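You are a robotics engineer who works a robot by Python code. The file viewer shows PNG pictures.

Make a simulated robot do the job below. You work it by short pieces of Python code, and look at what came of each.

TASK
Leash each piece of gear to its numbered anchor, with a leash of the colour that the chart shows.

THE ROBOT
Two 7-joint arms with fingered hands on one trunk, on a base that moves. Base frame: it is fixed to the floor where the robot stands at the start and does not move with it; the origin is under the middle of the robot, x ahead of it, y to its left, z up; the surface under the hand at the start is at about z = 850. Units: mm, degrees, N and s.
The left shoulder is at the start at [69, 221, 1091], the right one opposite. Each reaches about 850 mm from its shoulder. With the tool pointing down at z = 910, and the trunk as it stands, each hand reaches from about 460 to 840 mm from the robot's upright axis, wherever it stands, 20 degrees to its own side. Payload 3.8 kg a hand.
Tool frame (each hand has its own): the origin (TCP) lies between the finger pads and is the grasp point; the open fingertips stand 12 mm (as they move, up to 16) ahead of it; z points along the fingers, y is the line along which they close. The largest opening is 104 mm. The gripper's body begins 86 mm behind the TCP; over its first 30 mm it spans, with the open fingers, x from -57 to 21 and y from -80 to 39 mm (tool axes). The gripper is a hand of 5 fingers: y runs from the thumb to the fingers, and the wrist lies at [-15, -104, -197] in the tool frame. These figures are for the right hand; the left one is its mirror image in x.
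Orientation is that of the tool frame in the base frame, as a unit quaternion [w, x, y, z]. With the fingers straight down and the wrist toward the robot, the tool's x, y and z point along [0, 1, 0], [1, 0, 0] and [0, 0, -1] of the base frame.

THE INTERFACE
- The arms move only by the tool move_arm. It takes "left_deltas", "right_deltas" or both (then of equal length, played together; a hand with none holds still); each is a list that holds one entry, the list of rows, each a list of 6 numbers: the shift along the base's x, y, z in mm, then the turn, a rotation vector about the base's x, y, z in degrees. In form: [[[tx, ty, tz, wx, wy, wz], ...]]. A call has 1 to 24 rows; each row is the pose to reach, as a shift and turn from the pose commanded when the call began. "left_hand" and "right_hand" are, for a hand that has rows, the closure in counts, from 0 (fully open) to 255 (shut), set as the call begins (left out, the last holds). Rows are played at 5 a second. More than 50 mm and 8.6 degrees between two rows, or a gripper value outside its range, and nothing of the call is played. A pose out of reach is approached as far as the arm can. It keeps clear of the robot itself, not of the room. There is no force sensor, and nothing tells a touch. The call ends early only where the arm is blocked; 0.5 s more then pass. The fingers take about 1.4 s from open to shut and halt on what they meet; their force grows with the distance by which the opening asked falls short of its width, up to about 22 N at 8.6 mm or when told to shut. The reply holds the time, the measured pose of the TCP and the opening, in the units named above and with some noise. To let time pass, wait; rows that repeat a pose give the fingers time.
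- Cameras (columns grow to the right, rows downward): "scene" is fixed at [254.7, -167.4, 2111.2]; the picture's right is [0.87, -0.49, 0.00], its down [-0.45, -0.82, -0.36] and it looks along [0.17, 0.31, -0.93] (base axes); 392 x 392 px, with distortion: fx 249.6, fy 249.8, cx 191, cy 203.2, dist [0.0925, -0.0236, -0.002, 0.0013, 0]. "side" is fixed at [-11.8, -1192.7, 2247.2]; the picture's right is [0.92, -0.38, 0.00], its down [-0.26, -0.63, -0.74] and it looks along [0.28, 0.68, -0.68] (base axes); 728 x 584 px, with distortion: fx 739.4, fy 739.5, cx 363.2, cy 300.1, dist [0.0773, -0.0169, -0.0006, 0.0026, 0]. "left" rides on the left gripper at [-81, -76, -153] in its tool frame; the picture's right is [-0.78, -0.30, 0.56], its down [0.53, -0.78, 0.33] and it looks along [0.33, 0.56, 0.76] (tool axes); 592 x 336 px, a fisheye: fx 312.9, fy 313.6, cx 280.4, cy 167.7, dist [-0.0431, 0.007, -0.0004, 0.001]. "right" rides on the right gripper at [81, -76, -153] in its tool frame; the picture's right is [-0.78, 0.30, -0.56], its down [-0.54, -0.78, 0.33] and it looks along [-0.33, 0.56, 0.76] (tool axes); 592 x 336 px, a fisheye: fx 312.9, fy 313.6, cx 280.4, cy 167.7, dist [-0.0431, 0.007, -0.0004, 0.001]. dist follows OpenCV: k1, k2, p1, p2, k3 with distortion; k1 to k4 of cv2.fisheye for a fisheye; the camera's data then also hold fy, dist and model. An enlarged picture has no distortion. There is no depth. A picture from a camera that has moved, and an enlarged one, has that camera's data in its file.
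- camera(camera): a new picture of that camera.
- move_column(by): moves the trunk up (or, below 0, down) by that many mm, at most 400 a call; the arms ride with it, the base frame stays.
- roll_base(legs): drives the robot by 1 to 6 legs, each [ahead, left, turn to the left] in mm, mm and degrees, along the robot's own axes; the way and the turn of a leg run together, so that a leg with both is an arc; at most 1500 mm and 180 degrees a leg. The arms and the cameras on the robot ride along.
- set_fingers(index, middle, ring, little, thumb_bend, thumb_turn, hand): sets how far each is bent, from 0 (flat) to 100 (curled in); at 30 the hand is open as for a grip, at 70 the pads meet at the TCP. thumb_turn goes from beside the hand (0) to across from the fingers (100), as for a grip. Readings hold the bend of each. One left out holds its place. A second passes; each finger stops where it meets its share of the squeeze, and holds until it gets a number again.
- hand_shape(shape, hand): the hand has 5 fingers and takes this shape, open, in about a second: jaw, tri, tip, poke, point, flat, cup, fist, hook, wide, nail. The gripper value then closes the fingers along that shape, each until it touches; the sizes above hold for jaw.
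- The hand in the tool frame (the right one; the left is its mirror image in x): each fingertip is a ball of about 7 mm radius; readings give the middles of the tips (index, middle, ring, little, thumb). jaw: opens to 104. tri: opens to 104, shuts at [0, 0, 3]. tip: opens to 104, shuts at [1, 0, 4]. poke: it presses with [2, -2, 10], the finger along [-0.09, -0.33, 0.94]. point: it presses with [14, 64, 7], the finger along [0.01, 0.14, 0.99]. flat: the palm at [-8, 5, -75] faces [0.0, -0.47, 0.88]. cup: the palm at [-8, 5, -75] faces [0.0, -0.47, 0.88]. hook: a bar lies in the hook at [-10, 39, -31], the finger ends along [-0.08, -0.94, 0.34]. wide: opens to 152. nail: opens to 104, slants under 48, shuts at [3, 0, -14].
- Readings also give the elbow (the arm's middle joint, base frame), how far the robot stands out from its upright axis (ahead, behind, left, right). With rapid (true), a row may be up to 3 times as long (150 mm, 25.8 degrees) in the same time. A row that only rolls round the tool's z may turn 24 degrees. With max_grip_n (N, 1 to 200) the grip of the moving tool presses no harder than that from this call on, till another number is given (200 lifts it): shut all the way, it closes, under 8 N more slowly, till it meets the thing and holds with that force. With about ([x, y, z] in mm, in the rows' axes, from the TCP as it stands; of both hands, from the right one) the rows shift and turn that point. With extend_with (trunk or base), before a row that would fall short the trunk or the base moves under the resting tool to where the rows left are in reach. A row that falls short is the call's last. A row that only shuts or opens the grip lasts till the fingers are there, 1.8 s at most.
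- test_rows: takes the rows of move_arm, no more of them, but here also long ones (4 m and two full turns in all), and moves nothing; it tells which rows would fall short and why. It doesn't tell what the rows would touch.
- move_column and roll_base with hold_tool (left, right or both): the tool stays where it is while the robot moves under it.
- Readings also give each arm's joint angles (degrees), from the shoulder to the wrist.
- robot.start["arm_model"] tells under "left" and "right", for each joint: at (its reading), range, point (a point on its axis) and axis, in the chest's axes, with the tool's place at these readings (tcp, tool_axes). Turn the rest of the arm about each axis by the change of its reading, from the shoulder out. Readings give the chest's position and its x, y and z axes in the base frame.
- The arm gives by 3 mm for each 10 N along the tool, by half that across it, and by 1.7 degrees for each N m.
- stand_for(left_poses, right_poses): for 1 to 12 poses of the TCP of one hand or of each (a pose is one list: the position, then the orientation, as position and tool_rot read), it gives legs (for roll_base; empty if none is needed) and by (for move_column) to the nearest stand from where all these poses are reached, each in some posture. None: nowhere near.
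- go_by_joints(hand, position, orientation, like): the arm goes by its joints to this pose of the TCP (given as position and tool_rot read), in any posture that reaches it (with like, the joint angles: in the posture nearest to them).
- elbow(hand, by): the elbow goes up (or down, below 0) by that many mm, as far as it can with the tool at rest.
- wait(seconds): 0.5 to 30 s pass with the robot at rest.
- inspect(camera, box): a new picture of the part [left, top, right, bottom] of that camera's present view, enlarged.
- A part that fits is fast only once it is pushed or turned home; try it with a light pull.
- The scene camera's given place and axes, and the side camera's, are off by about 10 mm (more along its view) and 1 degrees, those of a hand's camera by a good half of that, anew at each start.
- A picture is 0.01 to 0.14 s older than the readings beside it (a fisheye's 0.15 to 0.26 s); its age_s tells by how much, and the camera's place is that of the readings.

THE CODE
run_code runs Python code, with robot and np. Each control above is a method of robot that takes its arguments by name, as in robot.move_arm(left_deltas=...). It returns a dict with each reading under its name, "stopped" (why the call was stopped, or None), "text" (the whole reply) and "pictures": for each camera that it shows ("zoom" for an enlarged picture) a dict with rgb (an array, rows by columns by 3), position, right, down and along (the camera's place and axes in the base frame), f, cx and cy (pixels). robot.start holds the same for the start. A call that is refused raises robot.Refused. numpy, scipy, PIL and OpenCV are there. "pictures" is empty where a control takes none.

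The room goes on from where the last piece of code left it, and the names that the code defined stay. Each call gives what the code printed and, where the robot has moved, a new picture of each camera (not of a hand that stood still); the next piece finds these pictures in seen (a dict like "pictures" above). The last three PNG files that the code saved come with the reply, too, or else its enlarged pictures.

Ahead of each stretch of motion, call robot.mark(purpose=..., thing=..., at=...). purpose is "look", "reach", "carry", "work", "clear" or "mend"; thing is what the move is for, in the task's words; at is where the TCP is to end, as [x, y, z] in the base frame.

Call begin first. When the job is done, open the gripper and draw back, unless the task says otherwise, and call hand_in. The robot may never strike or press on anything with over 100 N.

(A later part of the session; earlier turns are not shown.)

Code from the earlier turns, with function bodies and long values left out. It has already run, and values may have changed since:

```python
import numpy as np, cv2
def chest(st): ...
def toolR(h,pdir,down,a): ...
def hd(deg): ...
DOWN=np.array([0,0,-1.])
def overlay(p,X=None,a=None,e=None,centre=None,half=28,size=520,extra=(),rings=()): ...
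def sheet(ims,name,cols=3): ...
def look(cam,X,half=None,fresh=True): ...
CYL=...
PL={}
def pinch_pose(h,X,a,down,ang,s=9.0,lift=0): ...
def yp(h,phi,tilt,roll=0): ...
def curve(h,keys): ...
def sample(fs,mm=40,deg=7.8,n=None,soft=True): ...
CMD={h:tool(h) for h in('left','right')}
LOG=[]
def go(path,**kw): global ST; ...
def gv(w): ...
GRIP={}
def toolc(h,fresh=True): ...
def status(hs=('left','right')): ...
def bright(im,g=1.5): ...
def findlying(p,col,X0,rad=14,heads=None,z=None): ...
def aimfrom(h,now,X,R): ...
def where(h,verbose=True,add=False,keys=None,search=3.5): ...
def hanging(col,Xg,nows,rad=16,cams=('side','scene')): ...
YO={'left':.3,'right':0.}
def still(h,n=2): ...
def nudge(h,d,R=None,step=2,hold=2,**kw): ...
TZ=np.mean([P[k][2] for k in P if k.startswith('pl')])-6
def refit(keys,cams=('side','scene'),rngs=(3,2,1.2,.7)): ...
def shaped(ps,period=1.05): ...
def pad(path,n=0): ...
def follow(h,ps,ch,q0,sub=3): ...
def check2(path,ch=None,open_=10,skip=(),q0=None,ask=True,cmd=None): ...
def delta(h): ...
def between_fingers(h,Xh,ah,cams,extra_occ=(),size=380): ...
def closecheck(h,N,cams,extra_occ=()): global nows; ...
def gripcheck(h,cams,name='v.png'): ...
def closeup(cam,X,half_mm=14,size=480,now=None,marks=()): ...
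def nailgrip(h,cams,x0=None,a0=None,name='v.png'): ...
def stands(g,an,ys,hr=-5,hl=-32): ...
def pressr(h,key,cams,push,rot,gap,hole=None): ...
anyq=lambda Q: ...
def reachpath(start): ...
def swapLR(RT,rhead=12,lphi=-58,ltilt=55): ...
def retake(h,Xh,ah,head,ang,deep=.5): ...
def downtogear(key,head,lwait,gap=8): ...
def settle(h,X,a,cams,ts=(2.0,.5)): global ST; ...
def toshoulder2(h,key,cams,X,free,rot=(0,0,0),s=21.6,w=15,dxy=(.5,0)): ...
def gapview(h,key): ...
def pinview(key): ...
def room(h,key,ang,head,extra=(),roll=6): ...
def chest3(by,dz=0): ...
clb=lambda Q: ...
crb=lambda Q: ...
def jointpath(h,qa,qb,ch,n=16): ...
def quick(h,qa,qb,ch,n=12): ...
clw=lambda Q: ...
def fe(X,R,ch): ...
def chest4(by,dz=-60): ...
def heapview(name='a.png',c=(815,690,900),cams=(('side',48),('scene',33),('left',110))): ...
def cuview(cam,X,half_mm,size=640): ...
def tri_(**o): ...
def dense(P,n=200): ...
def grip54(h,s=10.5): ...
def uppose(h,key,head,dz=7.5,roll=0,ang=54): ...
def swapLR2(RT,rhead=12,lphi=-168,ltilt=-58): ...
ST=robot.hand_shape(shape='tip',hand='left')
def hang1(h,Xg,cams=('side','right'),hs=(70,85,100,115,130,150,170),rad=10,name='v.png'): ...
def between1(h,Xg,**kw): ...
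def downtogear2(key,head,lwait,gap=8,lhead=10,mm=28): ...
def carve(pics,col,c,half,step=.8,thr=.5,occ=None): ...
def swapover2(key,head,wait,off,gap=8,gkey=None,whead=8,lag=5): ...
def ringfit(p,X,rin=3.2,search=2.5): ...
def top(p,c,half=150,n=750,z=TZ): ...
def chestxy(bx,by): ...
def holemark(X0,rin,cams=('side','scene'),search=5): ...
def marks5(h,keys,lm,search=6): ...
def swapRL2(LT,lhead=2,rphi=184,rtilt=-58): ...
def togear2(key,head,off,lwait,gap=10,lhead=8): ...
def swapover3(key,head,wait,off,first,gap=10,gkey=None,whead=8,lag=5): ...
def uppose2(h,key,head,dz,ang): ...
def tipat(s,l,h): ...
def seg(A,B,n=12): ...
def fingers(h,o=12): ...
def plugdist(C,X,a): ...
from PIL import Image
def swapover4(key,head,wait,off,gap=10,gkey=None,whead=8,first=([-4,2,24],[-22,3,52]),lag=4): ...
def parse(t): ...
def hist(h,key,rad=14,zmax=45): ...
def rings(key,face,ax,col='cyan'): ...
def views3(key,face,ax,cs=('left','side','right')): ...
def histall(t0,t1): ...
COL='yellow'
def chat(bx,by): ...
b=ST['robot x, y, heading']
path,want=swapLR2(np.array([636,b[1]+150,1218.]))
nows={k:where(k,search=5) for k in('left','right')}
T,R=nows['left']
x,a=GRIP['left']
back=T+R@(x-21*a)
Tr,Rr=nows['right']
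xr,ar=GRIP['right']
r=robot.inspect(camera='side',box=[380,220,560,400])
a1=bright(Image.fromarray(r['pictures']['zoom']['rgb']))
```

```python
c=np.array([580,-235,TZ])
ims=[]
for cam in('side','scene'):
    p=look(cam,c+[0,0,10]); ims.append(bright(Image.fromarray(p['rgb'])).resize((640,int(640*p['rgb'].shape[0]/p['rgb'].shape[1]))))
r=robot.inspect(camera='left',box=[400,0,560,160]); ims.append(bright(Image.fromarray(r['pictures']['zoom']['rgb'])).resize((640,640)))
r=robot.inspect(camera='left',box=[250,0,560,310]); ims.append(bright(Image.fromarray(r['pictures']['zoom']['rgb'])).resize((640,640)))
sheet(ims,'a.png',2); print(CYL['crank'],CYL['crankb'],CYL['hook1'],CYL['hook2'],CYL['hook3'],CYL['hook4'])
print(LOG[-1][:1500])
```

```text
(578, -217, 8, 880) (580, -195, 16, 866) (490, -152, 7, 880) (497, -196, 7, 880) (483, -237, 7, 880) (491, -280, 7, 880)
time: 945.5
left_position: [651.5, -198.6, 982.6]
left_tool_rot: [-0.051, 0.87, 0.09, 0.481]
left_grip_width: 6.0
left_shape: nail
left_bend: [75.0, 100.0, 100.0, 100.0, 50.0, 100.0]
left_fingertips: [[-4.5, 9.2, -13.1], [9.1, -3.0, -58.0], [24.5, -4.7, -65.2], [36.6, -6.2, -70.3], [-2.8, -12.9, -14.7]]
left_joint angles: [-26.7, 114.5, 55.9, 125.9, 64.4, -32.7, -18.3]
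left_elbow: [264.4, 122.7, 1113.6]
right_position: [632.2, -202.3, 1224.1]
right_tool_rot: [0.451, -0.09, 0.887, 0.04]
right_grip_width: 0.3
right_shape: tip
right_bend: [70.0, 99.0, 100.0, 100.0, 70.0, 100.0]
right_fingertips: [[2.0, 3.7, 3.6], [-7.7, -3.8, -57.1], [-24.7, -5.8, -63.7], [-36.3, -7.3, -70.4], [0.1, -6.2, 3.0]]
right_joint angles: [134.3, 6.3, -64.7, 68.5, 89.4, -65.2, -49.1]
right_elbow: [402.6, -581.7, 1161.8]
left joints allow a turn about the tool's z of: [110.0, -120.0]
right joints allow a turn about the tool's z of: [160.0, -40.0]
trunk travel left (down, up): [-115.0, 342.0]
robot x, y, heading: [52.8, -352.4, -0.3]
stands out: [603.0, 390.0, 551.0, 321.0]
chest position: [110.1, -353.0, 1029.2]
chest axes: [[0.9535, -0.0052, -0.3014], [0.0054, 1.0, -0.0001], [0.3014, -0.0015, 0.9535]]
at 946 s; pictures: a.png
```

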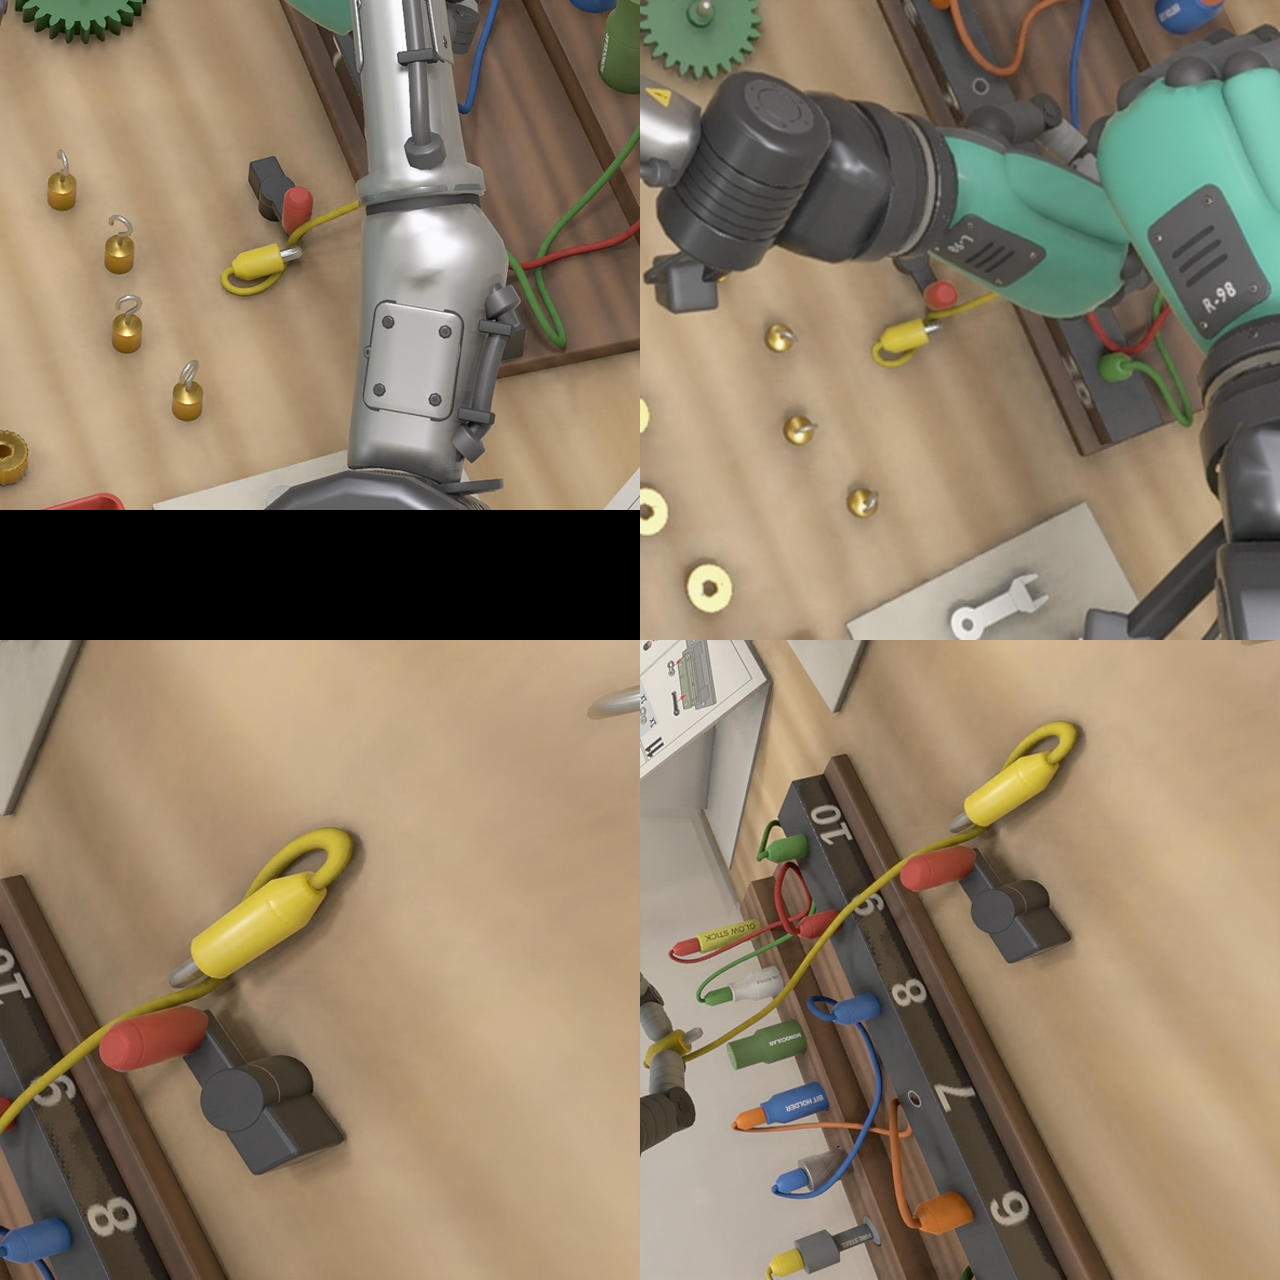

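```python
X,a,sc=findlying(look('side',np.array([565,-232,TZ+6])),COL,np.array([568,-230]),rad=12); PL['Yf']=(X,a); refit(['Yf'])
Rw=toolR('right',DOWN,hd(8),54); R0=CMD['right'][0]; L0=CMD['left'][0]
pr=sample({'right':curve('right',[(0,*CMD['right'],192),(.45,np.array([612,-335,1175]),Rw),(1,np.array([585,-415,1010]),Rw)])},mm=36)['right']
k1=[(0,*CMD['left'],-168),(.22,np.array([612,-228,990]),(-168,-57)),(.45,np.array([574,-250,1010]),(-168,-55)),(.72,np.array([562,-256,1075]),(-170,-52)),(1,np.array([564,-256,1150]),(-173,-50))]
pl=sample({'left':curve('left',k1)},mm=17)['left']
path=pad({'right':pr,'left':[CMD['left']]*(len(pr)-5)+pl},1); check2(path,open_=10)
B=np.array([575,-228,853]); print([round(np.linalg.norm(p[0]+[0,0,14]-B)) for p in pl])
```

```text
Yf [ 563.3 -225.3  854.9] -12.2 [11, 74] 0.39
right 23 rows; margin 16 at 10 err 0.0 step 7 end q [105, 60, -65, 128, 83, -50, -44] elbow [313.0, -816.0, 1024.0] clear ((104.8, 'table', 'elbow'), 10) body 78
left 23 rows; margin 7 at 12 err 0.0 step 6 end q [-13, 124, 75, 116, 108, -54, -33] elbow [252.0, 95.0, 1172.0] clear ((75.0, 'pA9', 'indexm'), 0) body 35
between arms ((66.3, 'indexPIP', 'indexPIP'), 13)
robot: every row is in reach
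[162, 157, 155, 156, 158, 164, 176, 192, 208, 224, 240, 256, 272, 288, 304, 312]
at 946 s; pictures: scene, side, 7080_zoom.png, 7082_zoom.png, 7084_zoom.png
```

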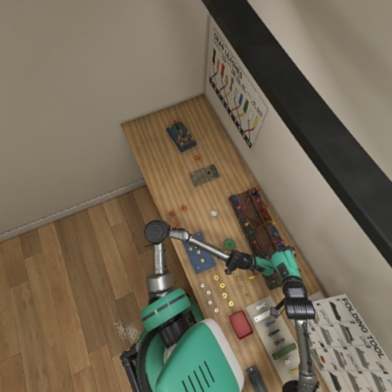

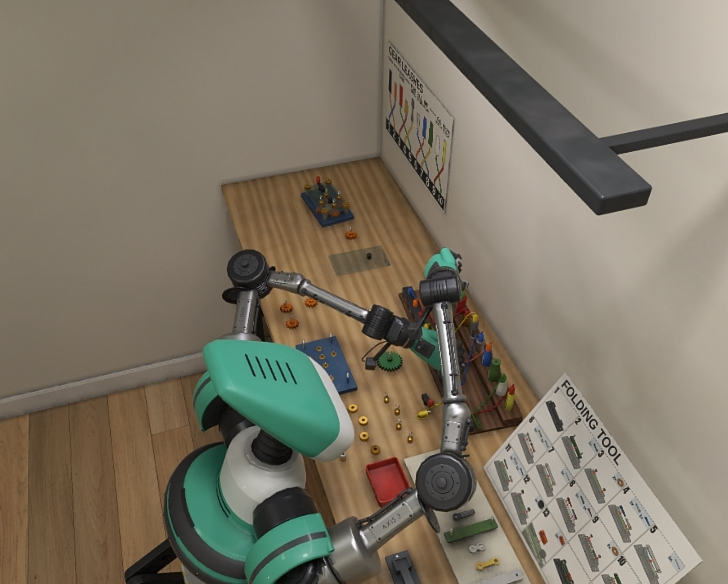

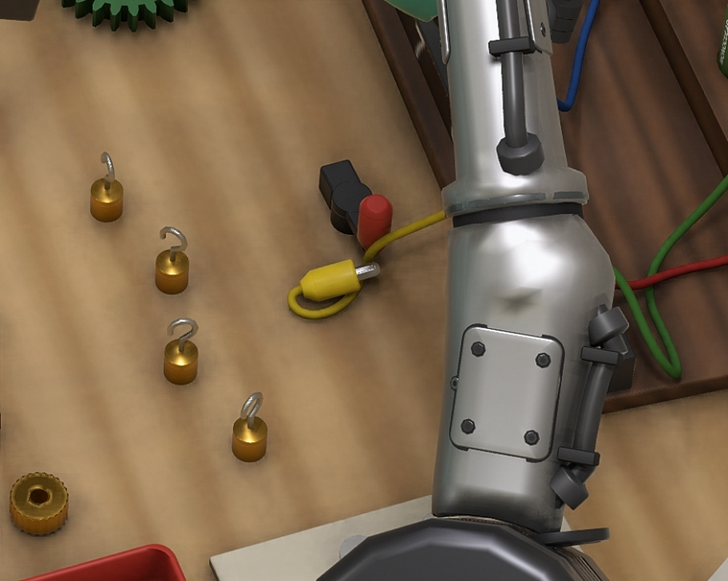

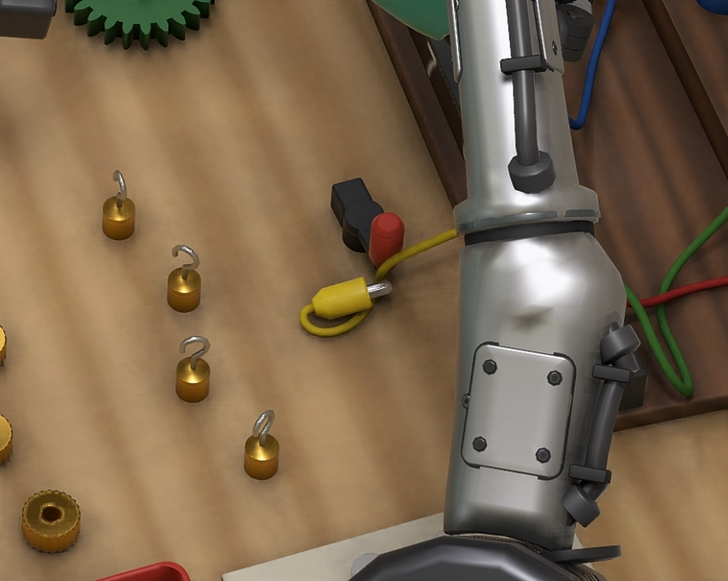

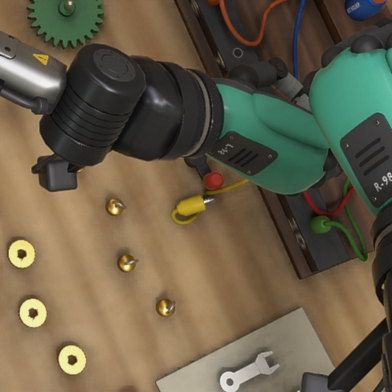

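```python
k1=[(0,*CMD['left'],-168),(.22,np.array([618,-228,990]),(-172,-56)),(.45,np.array([586,-250,1010]),(-176,-54)),(.72,np.array([577,-255,1075]),(-178,-51)),(1,np.array([580,-254,1150]),(-180,-49))]
pl=sample({'left':curve('left',k1)},mm=17)['left']
path=pad({'right':pr,'left':[CMD['left']]*(len(pr)-4)+pl},1); check2(path,open_=10)
print([round(np.linalg.norm(p[0]+[0,0,14]-B)) for p in pl])
crank0=look('side',np.array([579,-205,860.]))
```

```text
right 23 rows; margin 16 at 10 err 0.0 step 7 end q [105, 60, -65, 128, 83, -50, -44] elbow [313.0, -816.0, 1024.0] clear ((104.8, 'table', 'elbow'), 10) body 78
left 23 rows; margin 11 at 12 err 0.0 step 7 end q [-16, 123, 74, 111, 117, -52, -47] elbow [258.0, 95.0, 1168.0] clear ((75.0, 'pA9', 'indexm'), 0) body 70
between arms ((70.0, 'indexPIP', 'indexPIP'), 13)
robot: every row is in reach
[162, 158, 157, 158, 162, 172, 188, 204, 221, 237, 254, 271, 287, 304, 312]
at 946 s; pictures: scene, side, 7089_zoom.png
```

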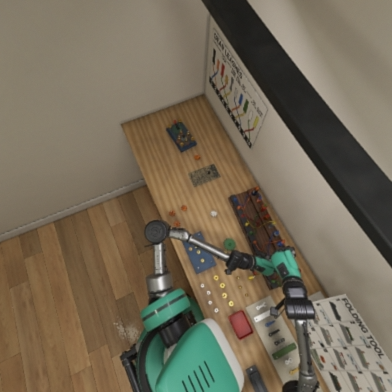

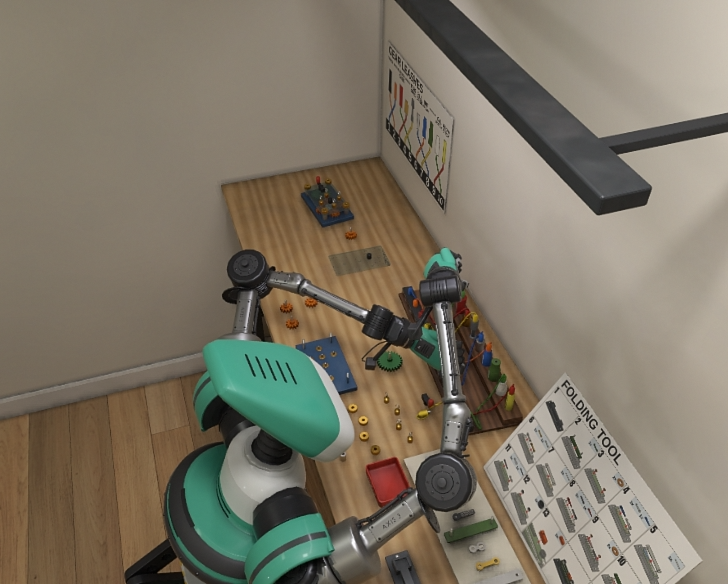

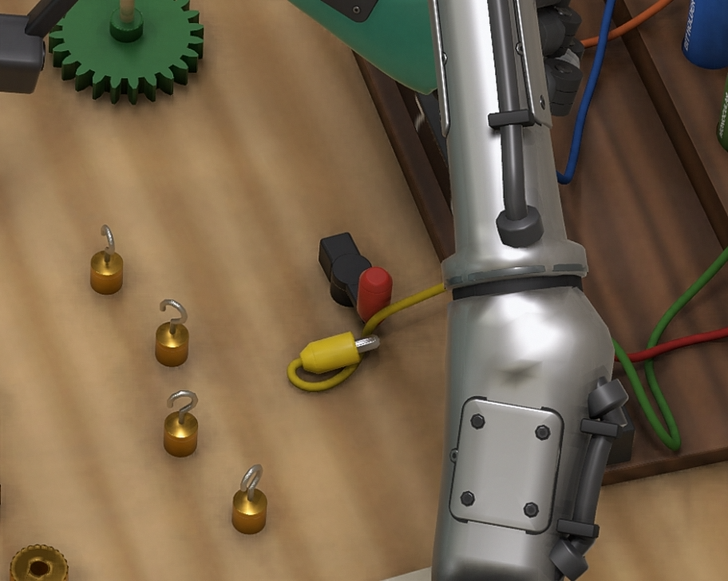

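```python
pA=pad({'right':pr,'left':[CMD['left']]*(len(pr)-4)+pl[:9]},1)
robot.mark(purpose='mend',thing='yellow leash',at=pl[8][0].round(1).tolist())
go(pA,right_hand=gv(27)); status()
p=look('side',np.array([579,-215,870.])); a1=bright(Image.fromarray(p['rgb']))
r=robot.camera(camera='right'); sheet([a1,closeup('right',np.array([570,-232,870.]),half_mm=45,size=580)],'a.png',2)
```

```text
left cmd [ 577.6 -254.7 1058.3] read off [-3.   1.8  1.5] [ 0.2  0.5 -0.3] cam off [-4.9  4.5  0.7] [ 0.4  0.5 -0.4] w 6.0 q [-17, 117, 65, 127, 98, -41, -35] elbow [248, 116, 1144]
right cmd [ 585. -415. 1010.] read off [-0.8 -0.9  6.2] [-0.5 -0.  -0.4] cam off [ 1.5 -0.6  5.9] [-0.4  0.1 -0.4] w 28.7 q [105, 60, -64, 127, 83, -52, -44] elbow [314, -813, 1026]
at 951 s; pictures: scene, right, left, side, a.png
```

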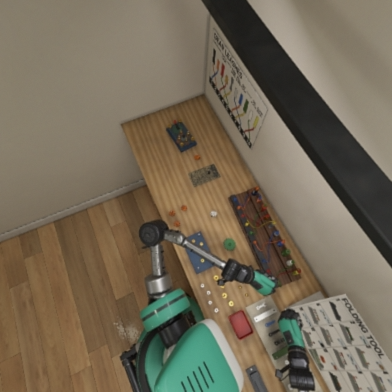

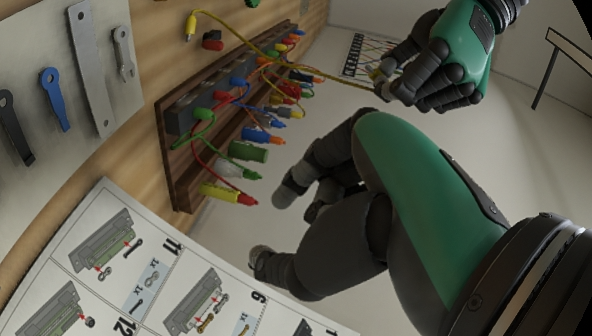

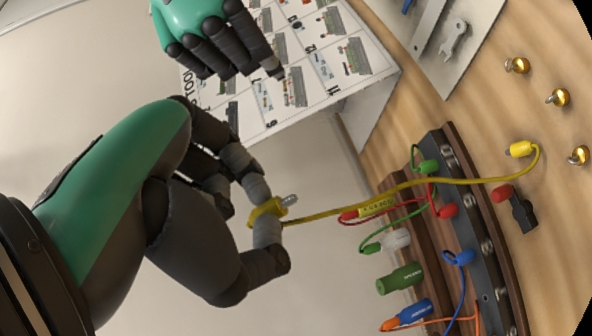

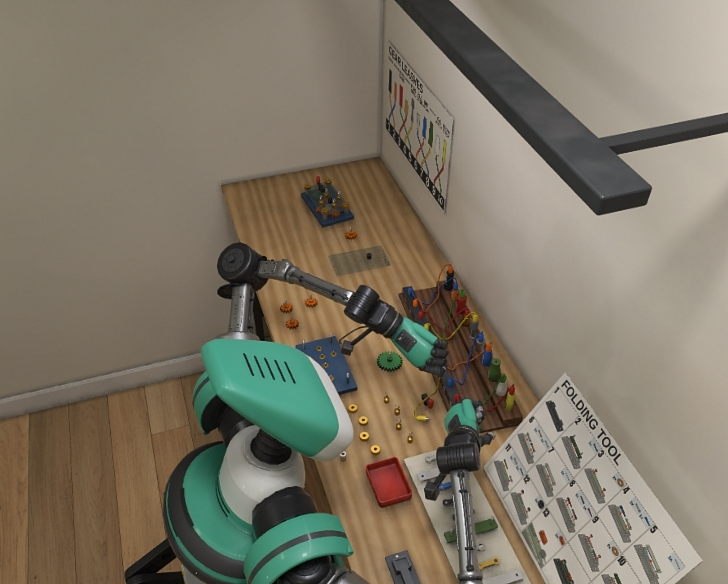

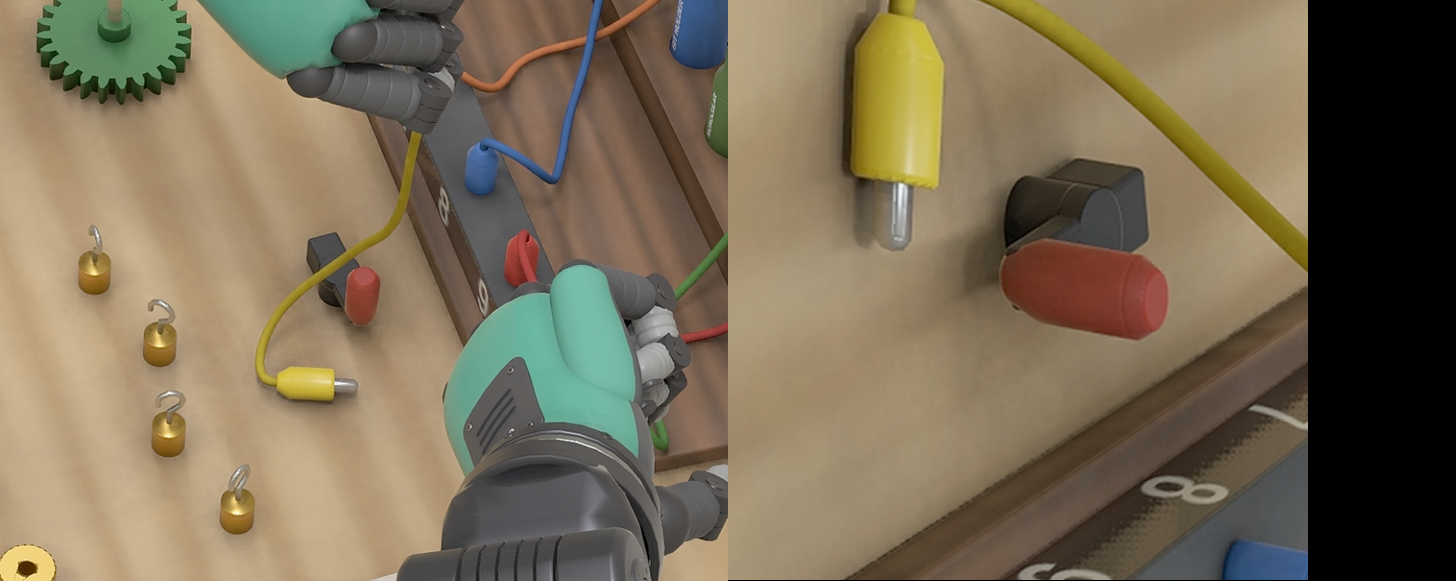

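```python
endc=np.array([634,-200,1230.])
p1=sample({'left':curve('left',[(0,*CMD['left'],-178),(.55,np.array([572,-252,1112]),(-179,-50)),(1,np.array([574,-250,1168]),(-180,-49))])},mm=15)['left']
p2=shaped([p1[-1]]+sample({'left':curve('left',[(0,*p1[-1],-180),(.45,np.array([596,-232,1210]),(-180,-48)),(1,endc,(-180,-48))])},mm=26)['left'])
path={'left':p1+p2}; check2(path)
robot.mark(purpose='mend',thing='yellow leash',at=endc.tolist())
go(path); status()
nows={k:where(k,search=6) for k in('left','right')}
T,R=nows['left']
Xh,ah,pics=hanging(COL,T+[4,2,-250],nows,rad=25)
sheet([bright(overlay(p,Xh,ah,half=40,size=380)) for p in pics],'v.png',4)
```

```text
left 21 rows; margin 16 at 20 err 0.0 step 4 end q [-20, 131, 79, 85, 127, -64, -64] elbow [281.0, 71.0, 1189.0] clear ((172.6, 'pA10', 'indexm'), 0) body 66
between arms ((80.2, 'indexPIP', 'ringPIP'), 0)
robot: every row is in reach
left cmd [ 634. -200. 1230.] read off [-2.9 -0.1  1.6] [ 0.4  0.2 -0.4] cam off [-2.1  1.4  1.3] [ 0.4  0.  -0.4] w 6.0 q [-18, 131, 78, 84, 128, -65, -65] elbow [278, 66, 1191]
right cmd [ 585. -415. 1010.] read off [-0.2 -0.3  4.3] [-0.5 -0.  -0.4] cam off [ 1.7 -0.1  6.6] [-0.4  0.2 -0.5] w 28.7 q [105, 60, -64, 127, 83, -52, -44] elbow [317, -816, 1026]
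left located: off command [-2.6  1.5  1. ] [ 0.55  0.17 -0.36] | camera place moved by [-1.03 -0.01  0.01  0.18  0.19 -0.01] | marks 2 [0.14 0.01]
right located: off command [ 0.7 -0.2  5.2] [-0.48  0.15 -0.45] | camera place moved by [-0.99 -0.05 -1.4  -0.06 -0.01  0.04] | marks 2 [0.03 0.04]
hanging [ 631.8 -199.1  979.9] [ 0.092  0.065 -0.994] score 0.91 ['side', 'scene', 'left', 'right'] [52, 33, 47, 74] 0.64 [0.04 0.05 0.04 0.05 0.13]
at 957 s; pictures: scene, left, side, v.png
```

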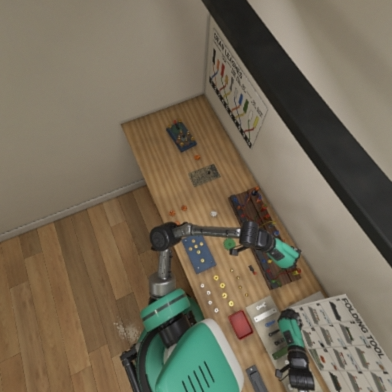

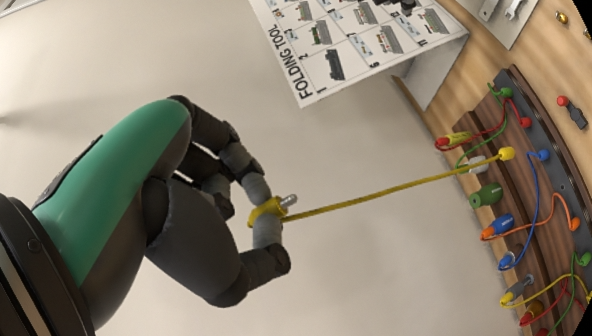

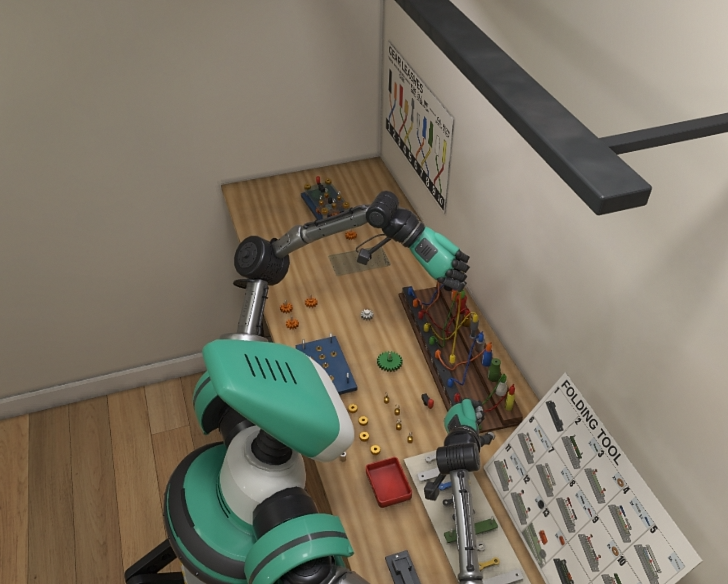

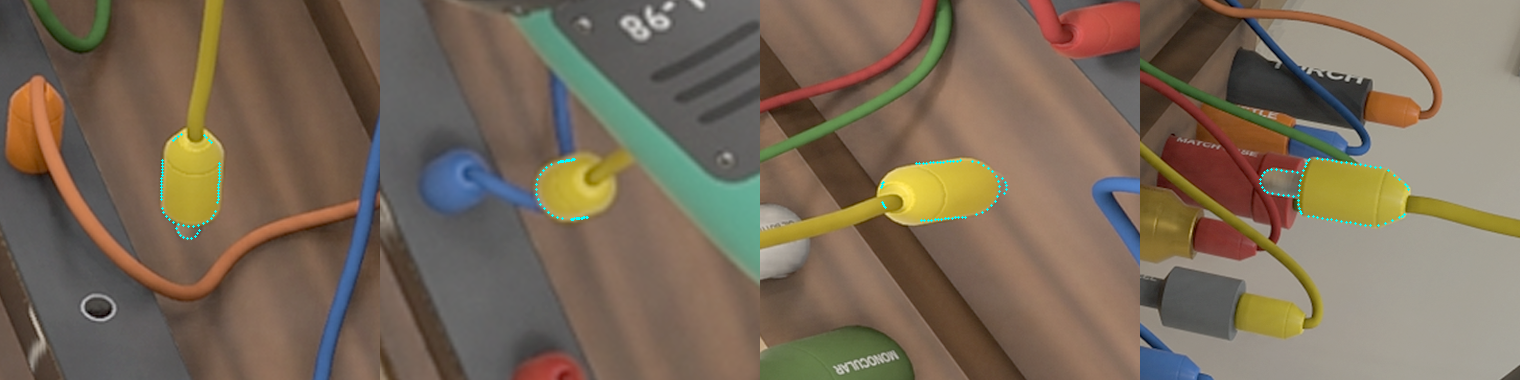

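```python
m=Xh-10.5*ah+[1,2,0]; Xt,Rt=pinch_pose('right',m+10.5*DOWN-24*hd(8),DOWN,hd(8),54,s=10.5); Xt=Xt-Rt[:,1]*YO['right']; Xc,Rc=aimfrom('right',nows['right'],Xt,Rt); Xc=Xc+[2,0,1]
path=pad(sample({'right':curve('right',[(0,*CMD['right'],188),(.72,Xc-20*hd(8)+[0,-16,2],Rc),(1,Xc,Rc)])},mm=28),4)
check2(path,open_=14); print([round(np.linalg.norm(p[0]-m)) for p in path['right']])
robot.mark(purpose='mend',thing='yellow leash plug',at=(Xc+22*hd(8)).round(1).tolist())
go(path)
nows={k:where(k,search=5) for k in('left','right')}
Xh,ah,pics=hanging(COL,Xh,nows,rad=12)
sheet([bright(overlay(p,Xh,ah,half=40,size=380)) for p in pics],'v.png',4)
```

```text
right 13 rows; margin 17 at 0 err 0.0 step 5 end q [108, 19, -75, 106, 55, -55, -22] elbow [431.0, -645.0, 1030.0] clear ((88.6, 'pA9', 'thumbIP'), 8) body 106
between arms ((136.7, 'indexPIP', 'wrist'), 8)
robot: every row is in reach
[209, 182, 155, 129, 103, 79, 58, 39, 25, 25, 25, 25, 25]
left located: off command [-2.8  2.4  1.2] [ 0.44  0.15 -0.41] | camera place moved by [-0.06 -1.68 -0.45  0.07  0.11  0.  ] | marks 2 [0.07 0.07]
right located: off command [0.4 0.5 4.6] [-0.5   0.2  -0.91] | camera place moved by [-0.86  1.29 -0.33  0.06 -0.02  0.06] | marks 2 [0.03 0.07]
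hanging [ 635.7 -196.1  979.8] [ 0.106  0.053 -0.993] score 0.74 ['side', 'scene', 'left', 'right'] [51, 27, 1, 66] 0.53 [0.07 0.05 0.04 0.08 0.15]
at 960 s; pictures: scene, right, side, v.png
```

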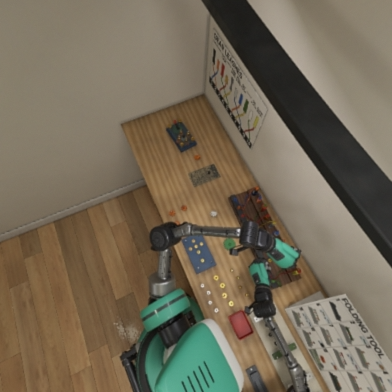

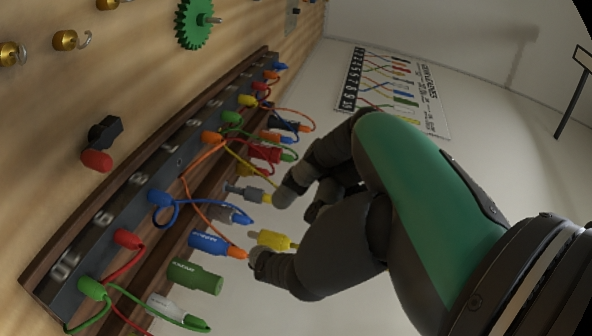

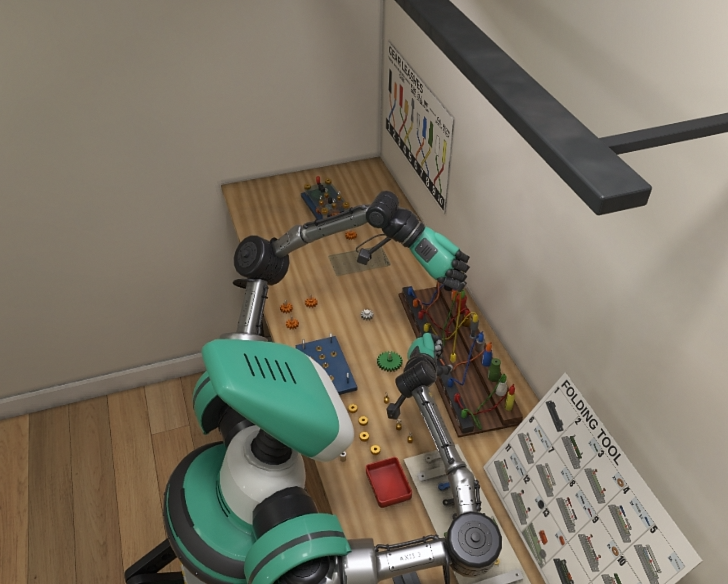

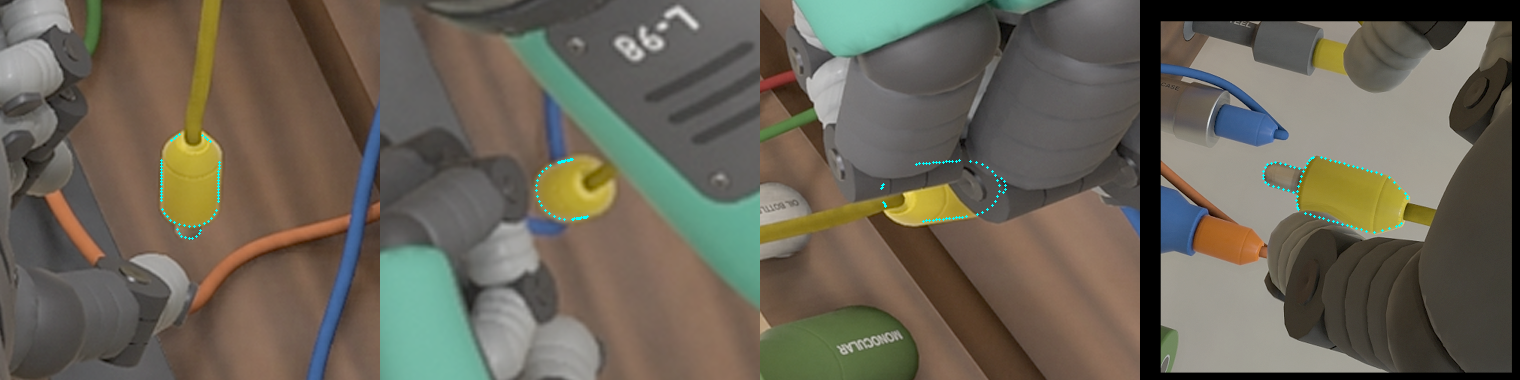

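```python
retake('right',Xh+[0,0,-1.],ah,8,59,deep=-.3)
nows={k:where(k,search=4,verbose=False) for k in('left','right')}
X,a,c,s=between_fingers('right',Xh,ah,['right','side'])
```

```text
[ 636.2 -195.4  979.7] [ 0.126  0.072 -0.989] [74, 54] 0.64 s 9.1 delta 3.2 side 2.5 base [2.9 3.  0.6] angle 51.4 2.8
at 962 s; pictures: scene, right, side, v.png
```

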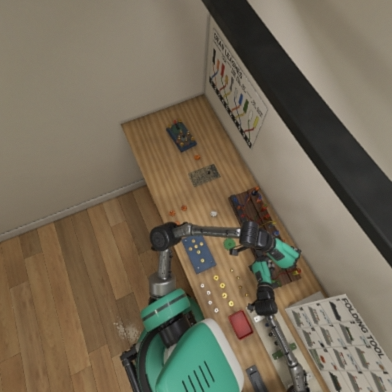

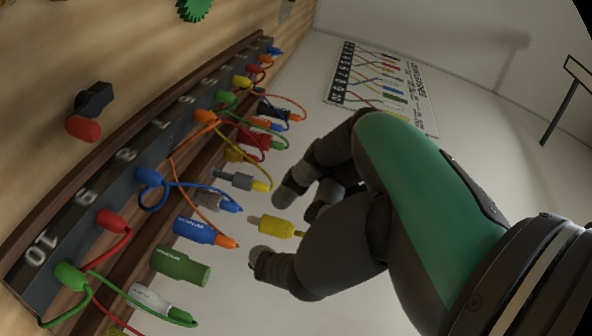

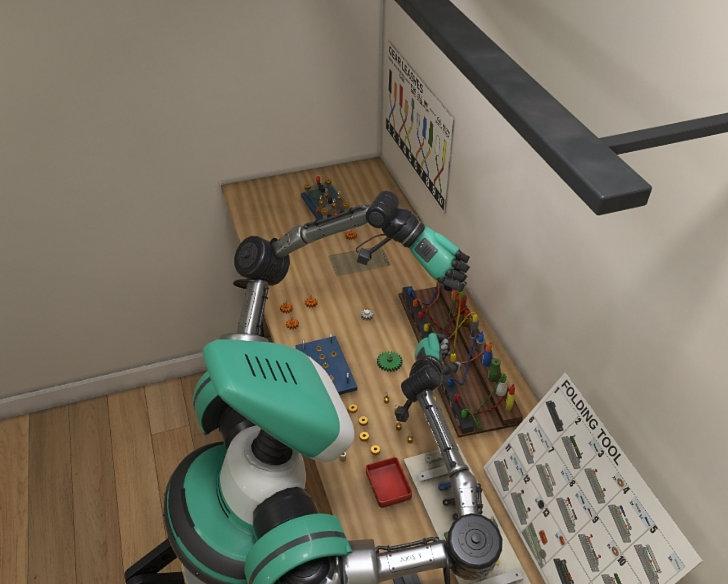

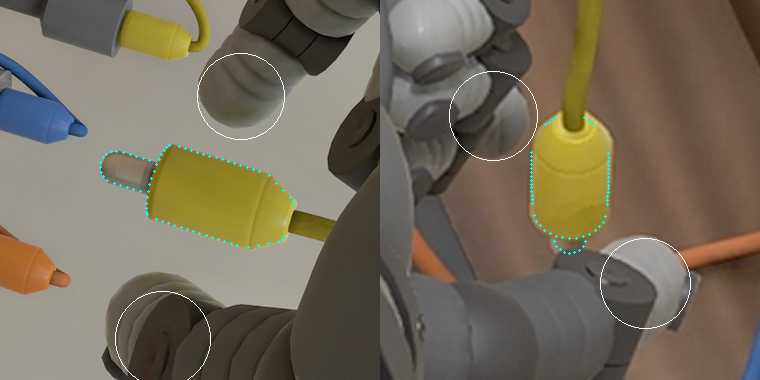

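```python
nudge('right',3.0*hd(8)+1.2*hd(98)+[0,0,1.0],hold=2)
nows={k:where(k,search=4,verbose=False) for k in('left','right')}
X,a,c,s=between_fingers('right',X,a,['right','side'])
```

```text
[ 636.6 -195.1  979.6] [ 0.128  0.071 -0.989] [74, 52] 0.66 s 10.6 delta 1.1 side 0.6 base [1.  0.7 0.2] angle 51.3 2.9
at 963 s; pictures: scene, side, v.png
```

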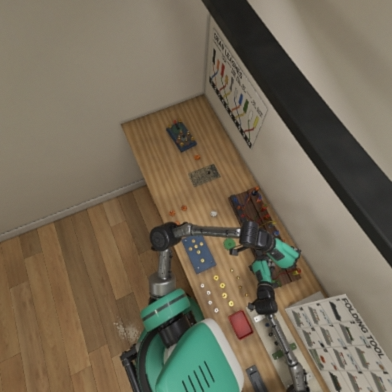

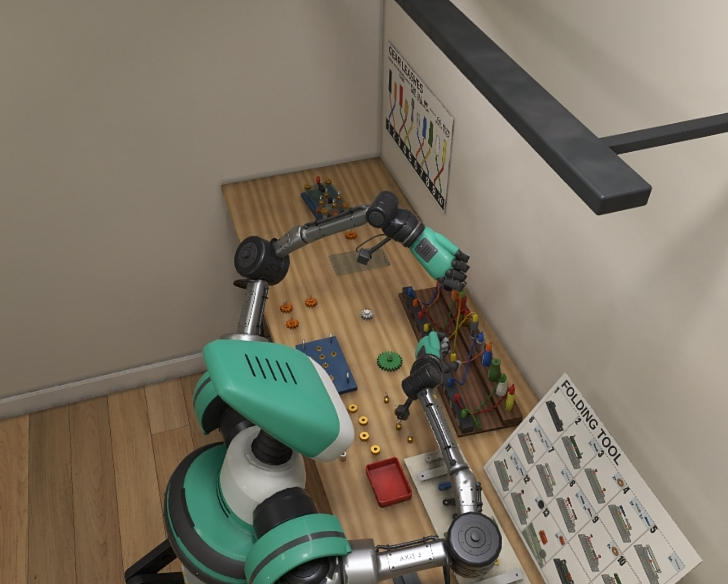

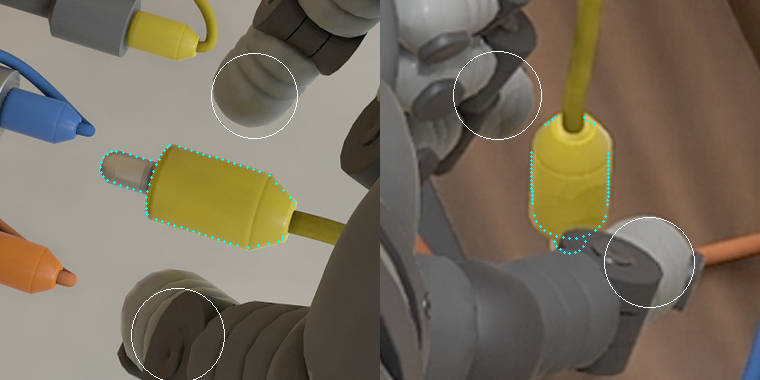

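```python
nudge('right',1.1*hd(8)-.3*hd(98)+[0,0,-.3],hold=1)
go({'right':still('right',1)},right_hand=255,max_grip_n=6); w1=ST['right_grip_width']
go({'right':still('right',2)})
nows={k:where(k,search=4,verbose=False) for k in('left','right')}
r=gripcheck('right',['right','side']); print(w1,delta('right'),ST['right_fingertips'][::4],ST['right_grip_width'],ST['right_bend'])
for t in LOG:
    d=parse(t)
    if d.get('time') in(655.1,658.5,666.8,756.5,760.1,941.0,940.9,941.1,940.8,940.7,941.2,941.3,941.4) or (d.get('time',0)>938 and d['time']<943): print(d['time'],d['right_grip_width'],d['right_bend'],np.array(d['right_fingertips'])[[0,4]].tolist())
```

```text
right tips [[1.0, 9.4, 3.8], [0.6, -11.2, 3.0]] apart 20.6 w 8.9
right plug: face [8.39 0.29 7.76] s 8.7 axis at [1.4 0.4 2.6] angle 53.8 skew -0.9 | n [63, 22] rms 0.74 sd [0.1  0.07 0.04] bias [ 0.09 -0.04]
delta -1.4
9.9 -1.4 [[1.0, 9.4, 3.8], [0.6, -11.2, 3.0]] 8.9 [67.0, 100.0, 100.0, 100.0, 66.0, 100.0]
655.1 8.0 [65.0, 96.0, 99.0, 100.0, 67.0, 100.0] [[0.2, 12.1, 3.4], [-0.1, -10.2, 3.5]]
658.5 7.0 [66.0, 100.0, 100.0, 100.0, 68.0, 100.0] [[0.2, 12.1, 3.4], [-0.1, -10.2, 3.5]]
666.8 6.9 [66.0, 100.0, 100.0, 100.0, 68.0, 100.0] [[0.2, 12.1, 3.4], [-0.1, -10.2, 3.5]]
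756.5 6.9 [66.0, 95.0, 98.0, 98.0, 67.0, 100.0] [[0.9, 10.6, 4.7], [0.0, -11.9, 3.4]]
760.1 6.9 [66.0, 100.0, 100.0, 100.0, 67.0, 100.0] [[0.9, 10.6, 4.7], [0.0, -11.9, 3.4]]
938.7 26.6 [60.0, 93.0, 95.0, 96.0, 60.0, 100.0] [[1.3, 20.5, 4.1], [0.6, -21.3, 2.6]]
939.7 26.6 [60.0, 93.0, 95.0, 96.0, 60.0, 100.0] [[1.3, 20.5, 4.1], [0.6, -21.3, 2.6]]
941.0 9.2 [67.0, 94.0, 96.0, 97.0, 66.0, 100.0] [[0.7, 10.3, 4.6], [-0.3, -12.7, 3.4]]
at 966 s; pictures: scene, right, side, v.png
```

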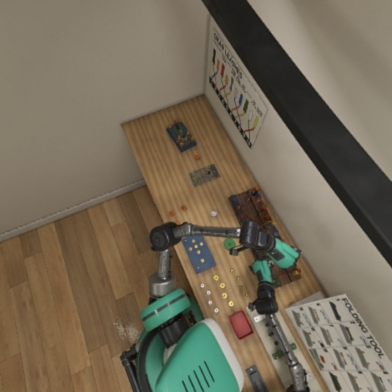

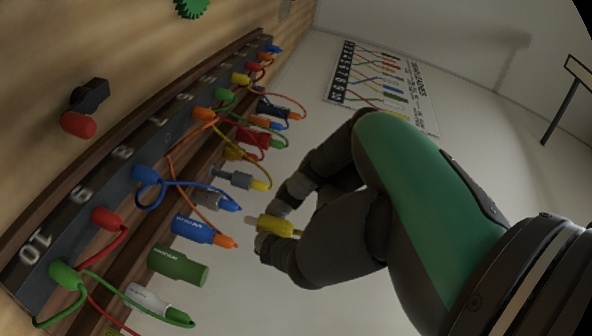

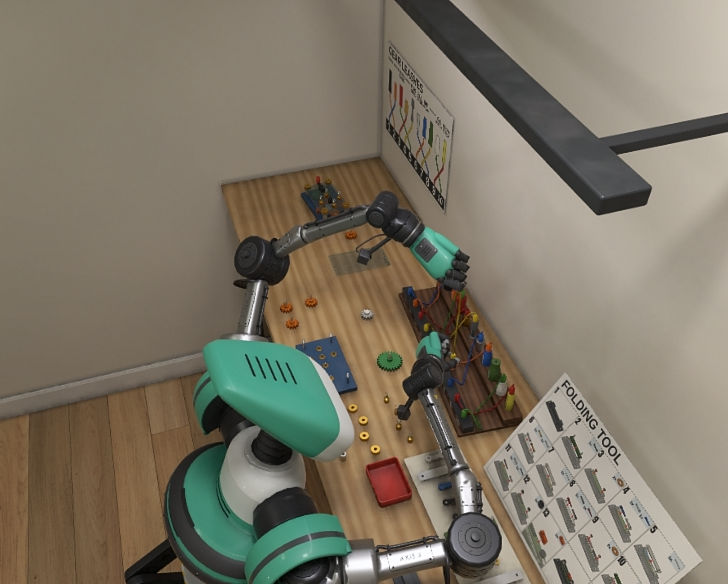

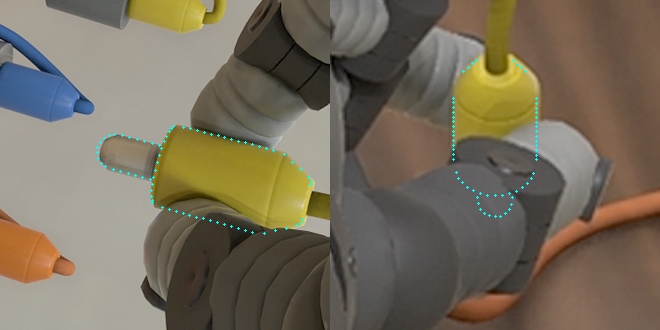

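```python
open('lib41.py','w').write('''
def swapLR3(RT,rhead=20,lphi=-173,ltilt=-58,slack=18,mm=24):
    """as swapLR2, the hands turned toward each other as they pass, and ending with slack in the cord"""
    offr=nows['right'][0]-CMD['right'][0]+[-2,0,1.5]; offl=nows['left'][0]-CMD['left'][0]
    Rt=toolR('right',DOWN,hd(rhead),54); want=RT+offr+Rt@[0,1,3.3]+9*hd(rhead+15)+[0,0,-226+slack]
    Rb=yp('left',lphi,ltilt); xg,ag=GRIP['left']; Xb=want-Rb@(xg-21*ag)-offl
    R0=CMD['right'][0]; L0=CMD['left'][0]; m=(R0+L0)/2
    fl=curve('left',[(0,*CMD['left'],-180),(.25,m+[24,66,66],(-187,-50)),(.5,m+[38,96,0],(-191,-52)),(.78,Xb+[10,62,30],(-185,-56)),(1,Xb,Rb)])
    fr=curve('right',[(0,*CMD['right'],188),(.2,R0+[0,-12,12],(196,-57)),(.5,m+[4,-58,-2],(211,-54)),(.8,RT+[0,-28,-32],(208,-54)),(1,RT,Rt)])
    path=pad(sample({'left':fl,'right':fr},mm=mm),2); check2(path,open_=0)
    print([round(np.linalg.norm(a[0]-b[0])) for a,b in zip(path['left'],path['right'])]); return path,want
''')
exec(open('lib41.py').read())
path,want=swapLR3(np.array([636,-202,1218.])); print(want,path['left'][-1][0])
t=follow('left',path['left'],chest(ST),ST['left_joint angles']); print([q[0].round().astype(int).tolist()[4:] for q in t])
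t=follow('right',path['right'],chest(ST),ST['right_joint angles']); print([q[0].round().astype(int).tolist()[4:] for q in t])
```

```text
left 18 rows; margin 17 at 0 err 0.0 step 20 end q [-33, 111, 65, 124, 77, -33, -35] elbow [258.0, 131.0, 1091.0] clear ((92.7, 'pA9', 'indexm'), 15) body 148
right 18 rows; margin 31 at 17 err 0.0 step 11 end q [132, 8, -65, 66, 99, -63, -61] elbow [406.0, -588.0, 1153.0] clear ((82.6, 'pA9', 'thumbIP'), 0) body 87
between arms ((73.7, 'litMCP', 'indexDIP'), 11)
robot: every row is in reach
[237, 224, 210, 194, 174, 162, 157, 157, 158, 158, 164, 175, 190, 203, 214, 220, 220, 220]
[ 641.93510735 -195.03550345 1013.07963782] [ 649.45461146 -196.76530346  998.44030101]
[[128, -64, -67], [130, -64, -72], [131, -64, -77], [132, -64, -82], [133, -64, -87], [134, -64, -90], [135, -63, -93], [136, -62, -95], [135, -60, -97], [133, -56, -97], [130, -50, -94], [125, -44, -90], [116, -39, -81], [103, -34, -66], [85, -32, -45], [77, -33, -35], [77, -33, -35], [77, -33, -35]]
[[53, -49, -25], [57, -47, -29], [63, -46, -34], [70, -45, -42], [81, -46, -52], [90, -49, -61], [97, -53, -68], [101, -57, -73], [104, -60, -75], [105, -61, -74], [105, -63, -73], [104, -63, -72], [104, -64, -71], [102, -64, -67], [100, -63, -63], [99, -63, -61], [99, -63, -61], [99, -63, -61]]
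at 966 s; pictures: scene, side
```

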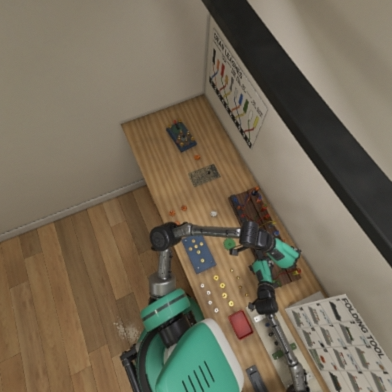

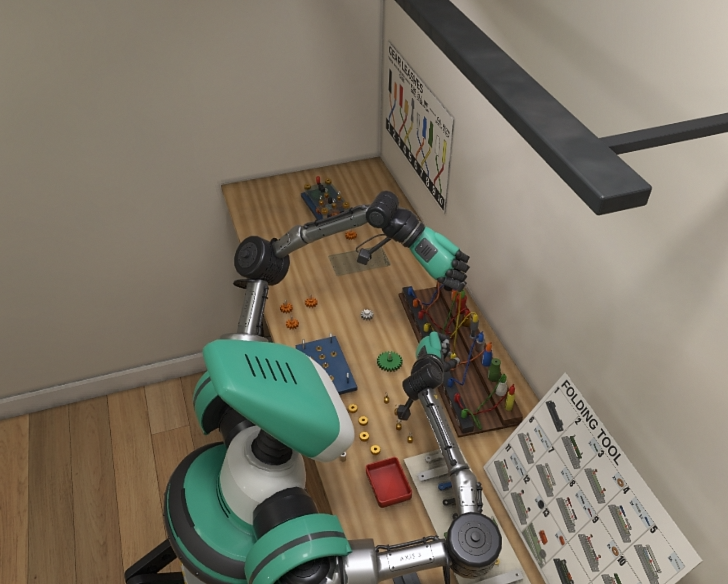

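```python
robot.mark(purpose='mend',thing='yellow leash',at=path['right'][-1][0].round(1).tolist())
go({h:p[:13] for h,p in path.items()}); status()
def cordviews():
    Tl=toolc('left')[0]; Tr=toolc('right')[0]; ims=[]
    for cam,X,hm in(('left',Tl+[0,0,15],50),('right',Tr,50),('side',Tl+[0,0,20],70),('side',Tr,70),('right',Tl+[0,0,20],70),('scene',(Tl+Tr)/2,110)):
        im=closeup(cam,X,half_mm=hm,size=520)
        if im is not None: ims.append(im)
    sheet(ims,'a.png',3)
cordviews()
```

```text
left cmd [ 657.6 -142.7 1021.2] read off [-4.2  1.9  3.8] [ 0.4  0.6 -0.1] cam off [-2.4  3.8  4. ] [ 0.4  0.5 -0.2] w 6.0 q [-33, 105, 69, 113, 117, -40, -81] elbow [236, 143, 1071]
right cmd [ 636.  -227.6 1190. ] read off [-2.5 -0.5  4.2] [-0.6 -0.2 -0.8] cam off [-1.4  1.1  2.1] [-0.5  0.  -0.7] w 8.9 q [126, 13, -61, 72, 103, -65, -69] elbow [420, -615, 1126]
at 969 s; pictures: scene, right, left, side, a.png
```

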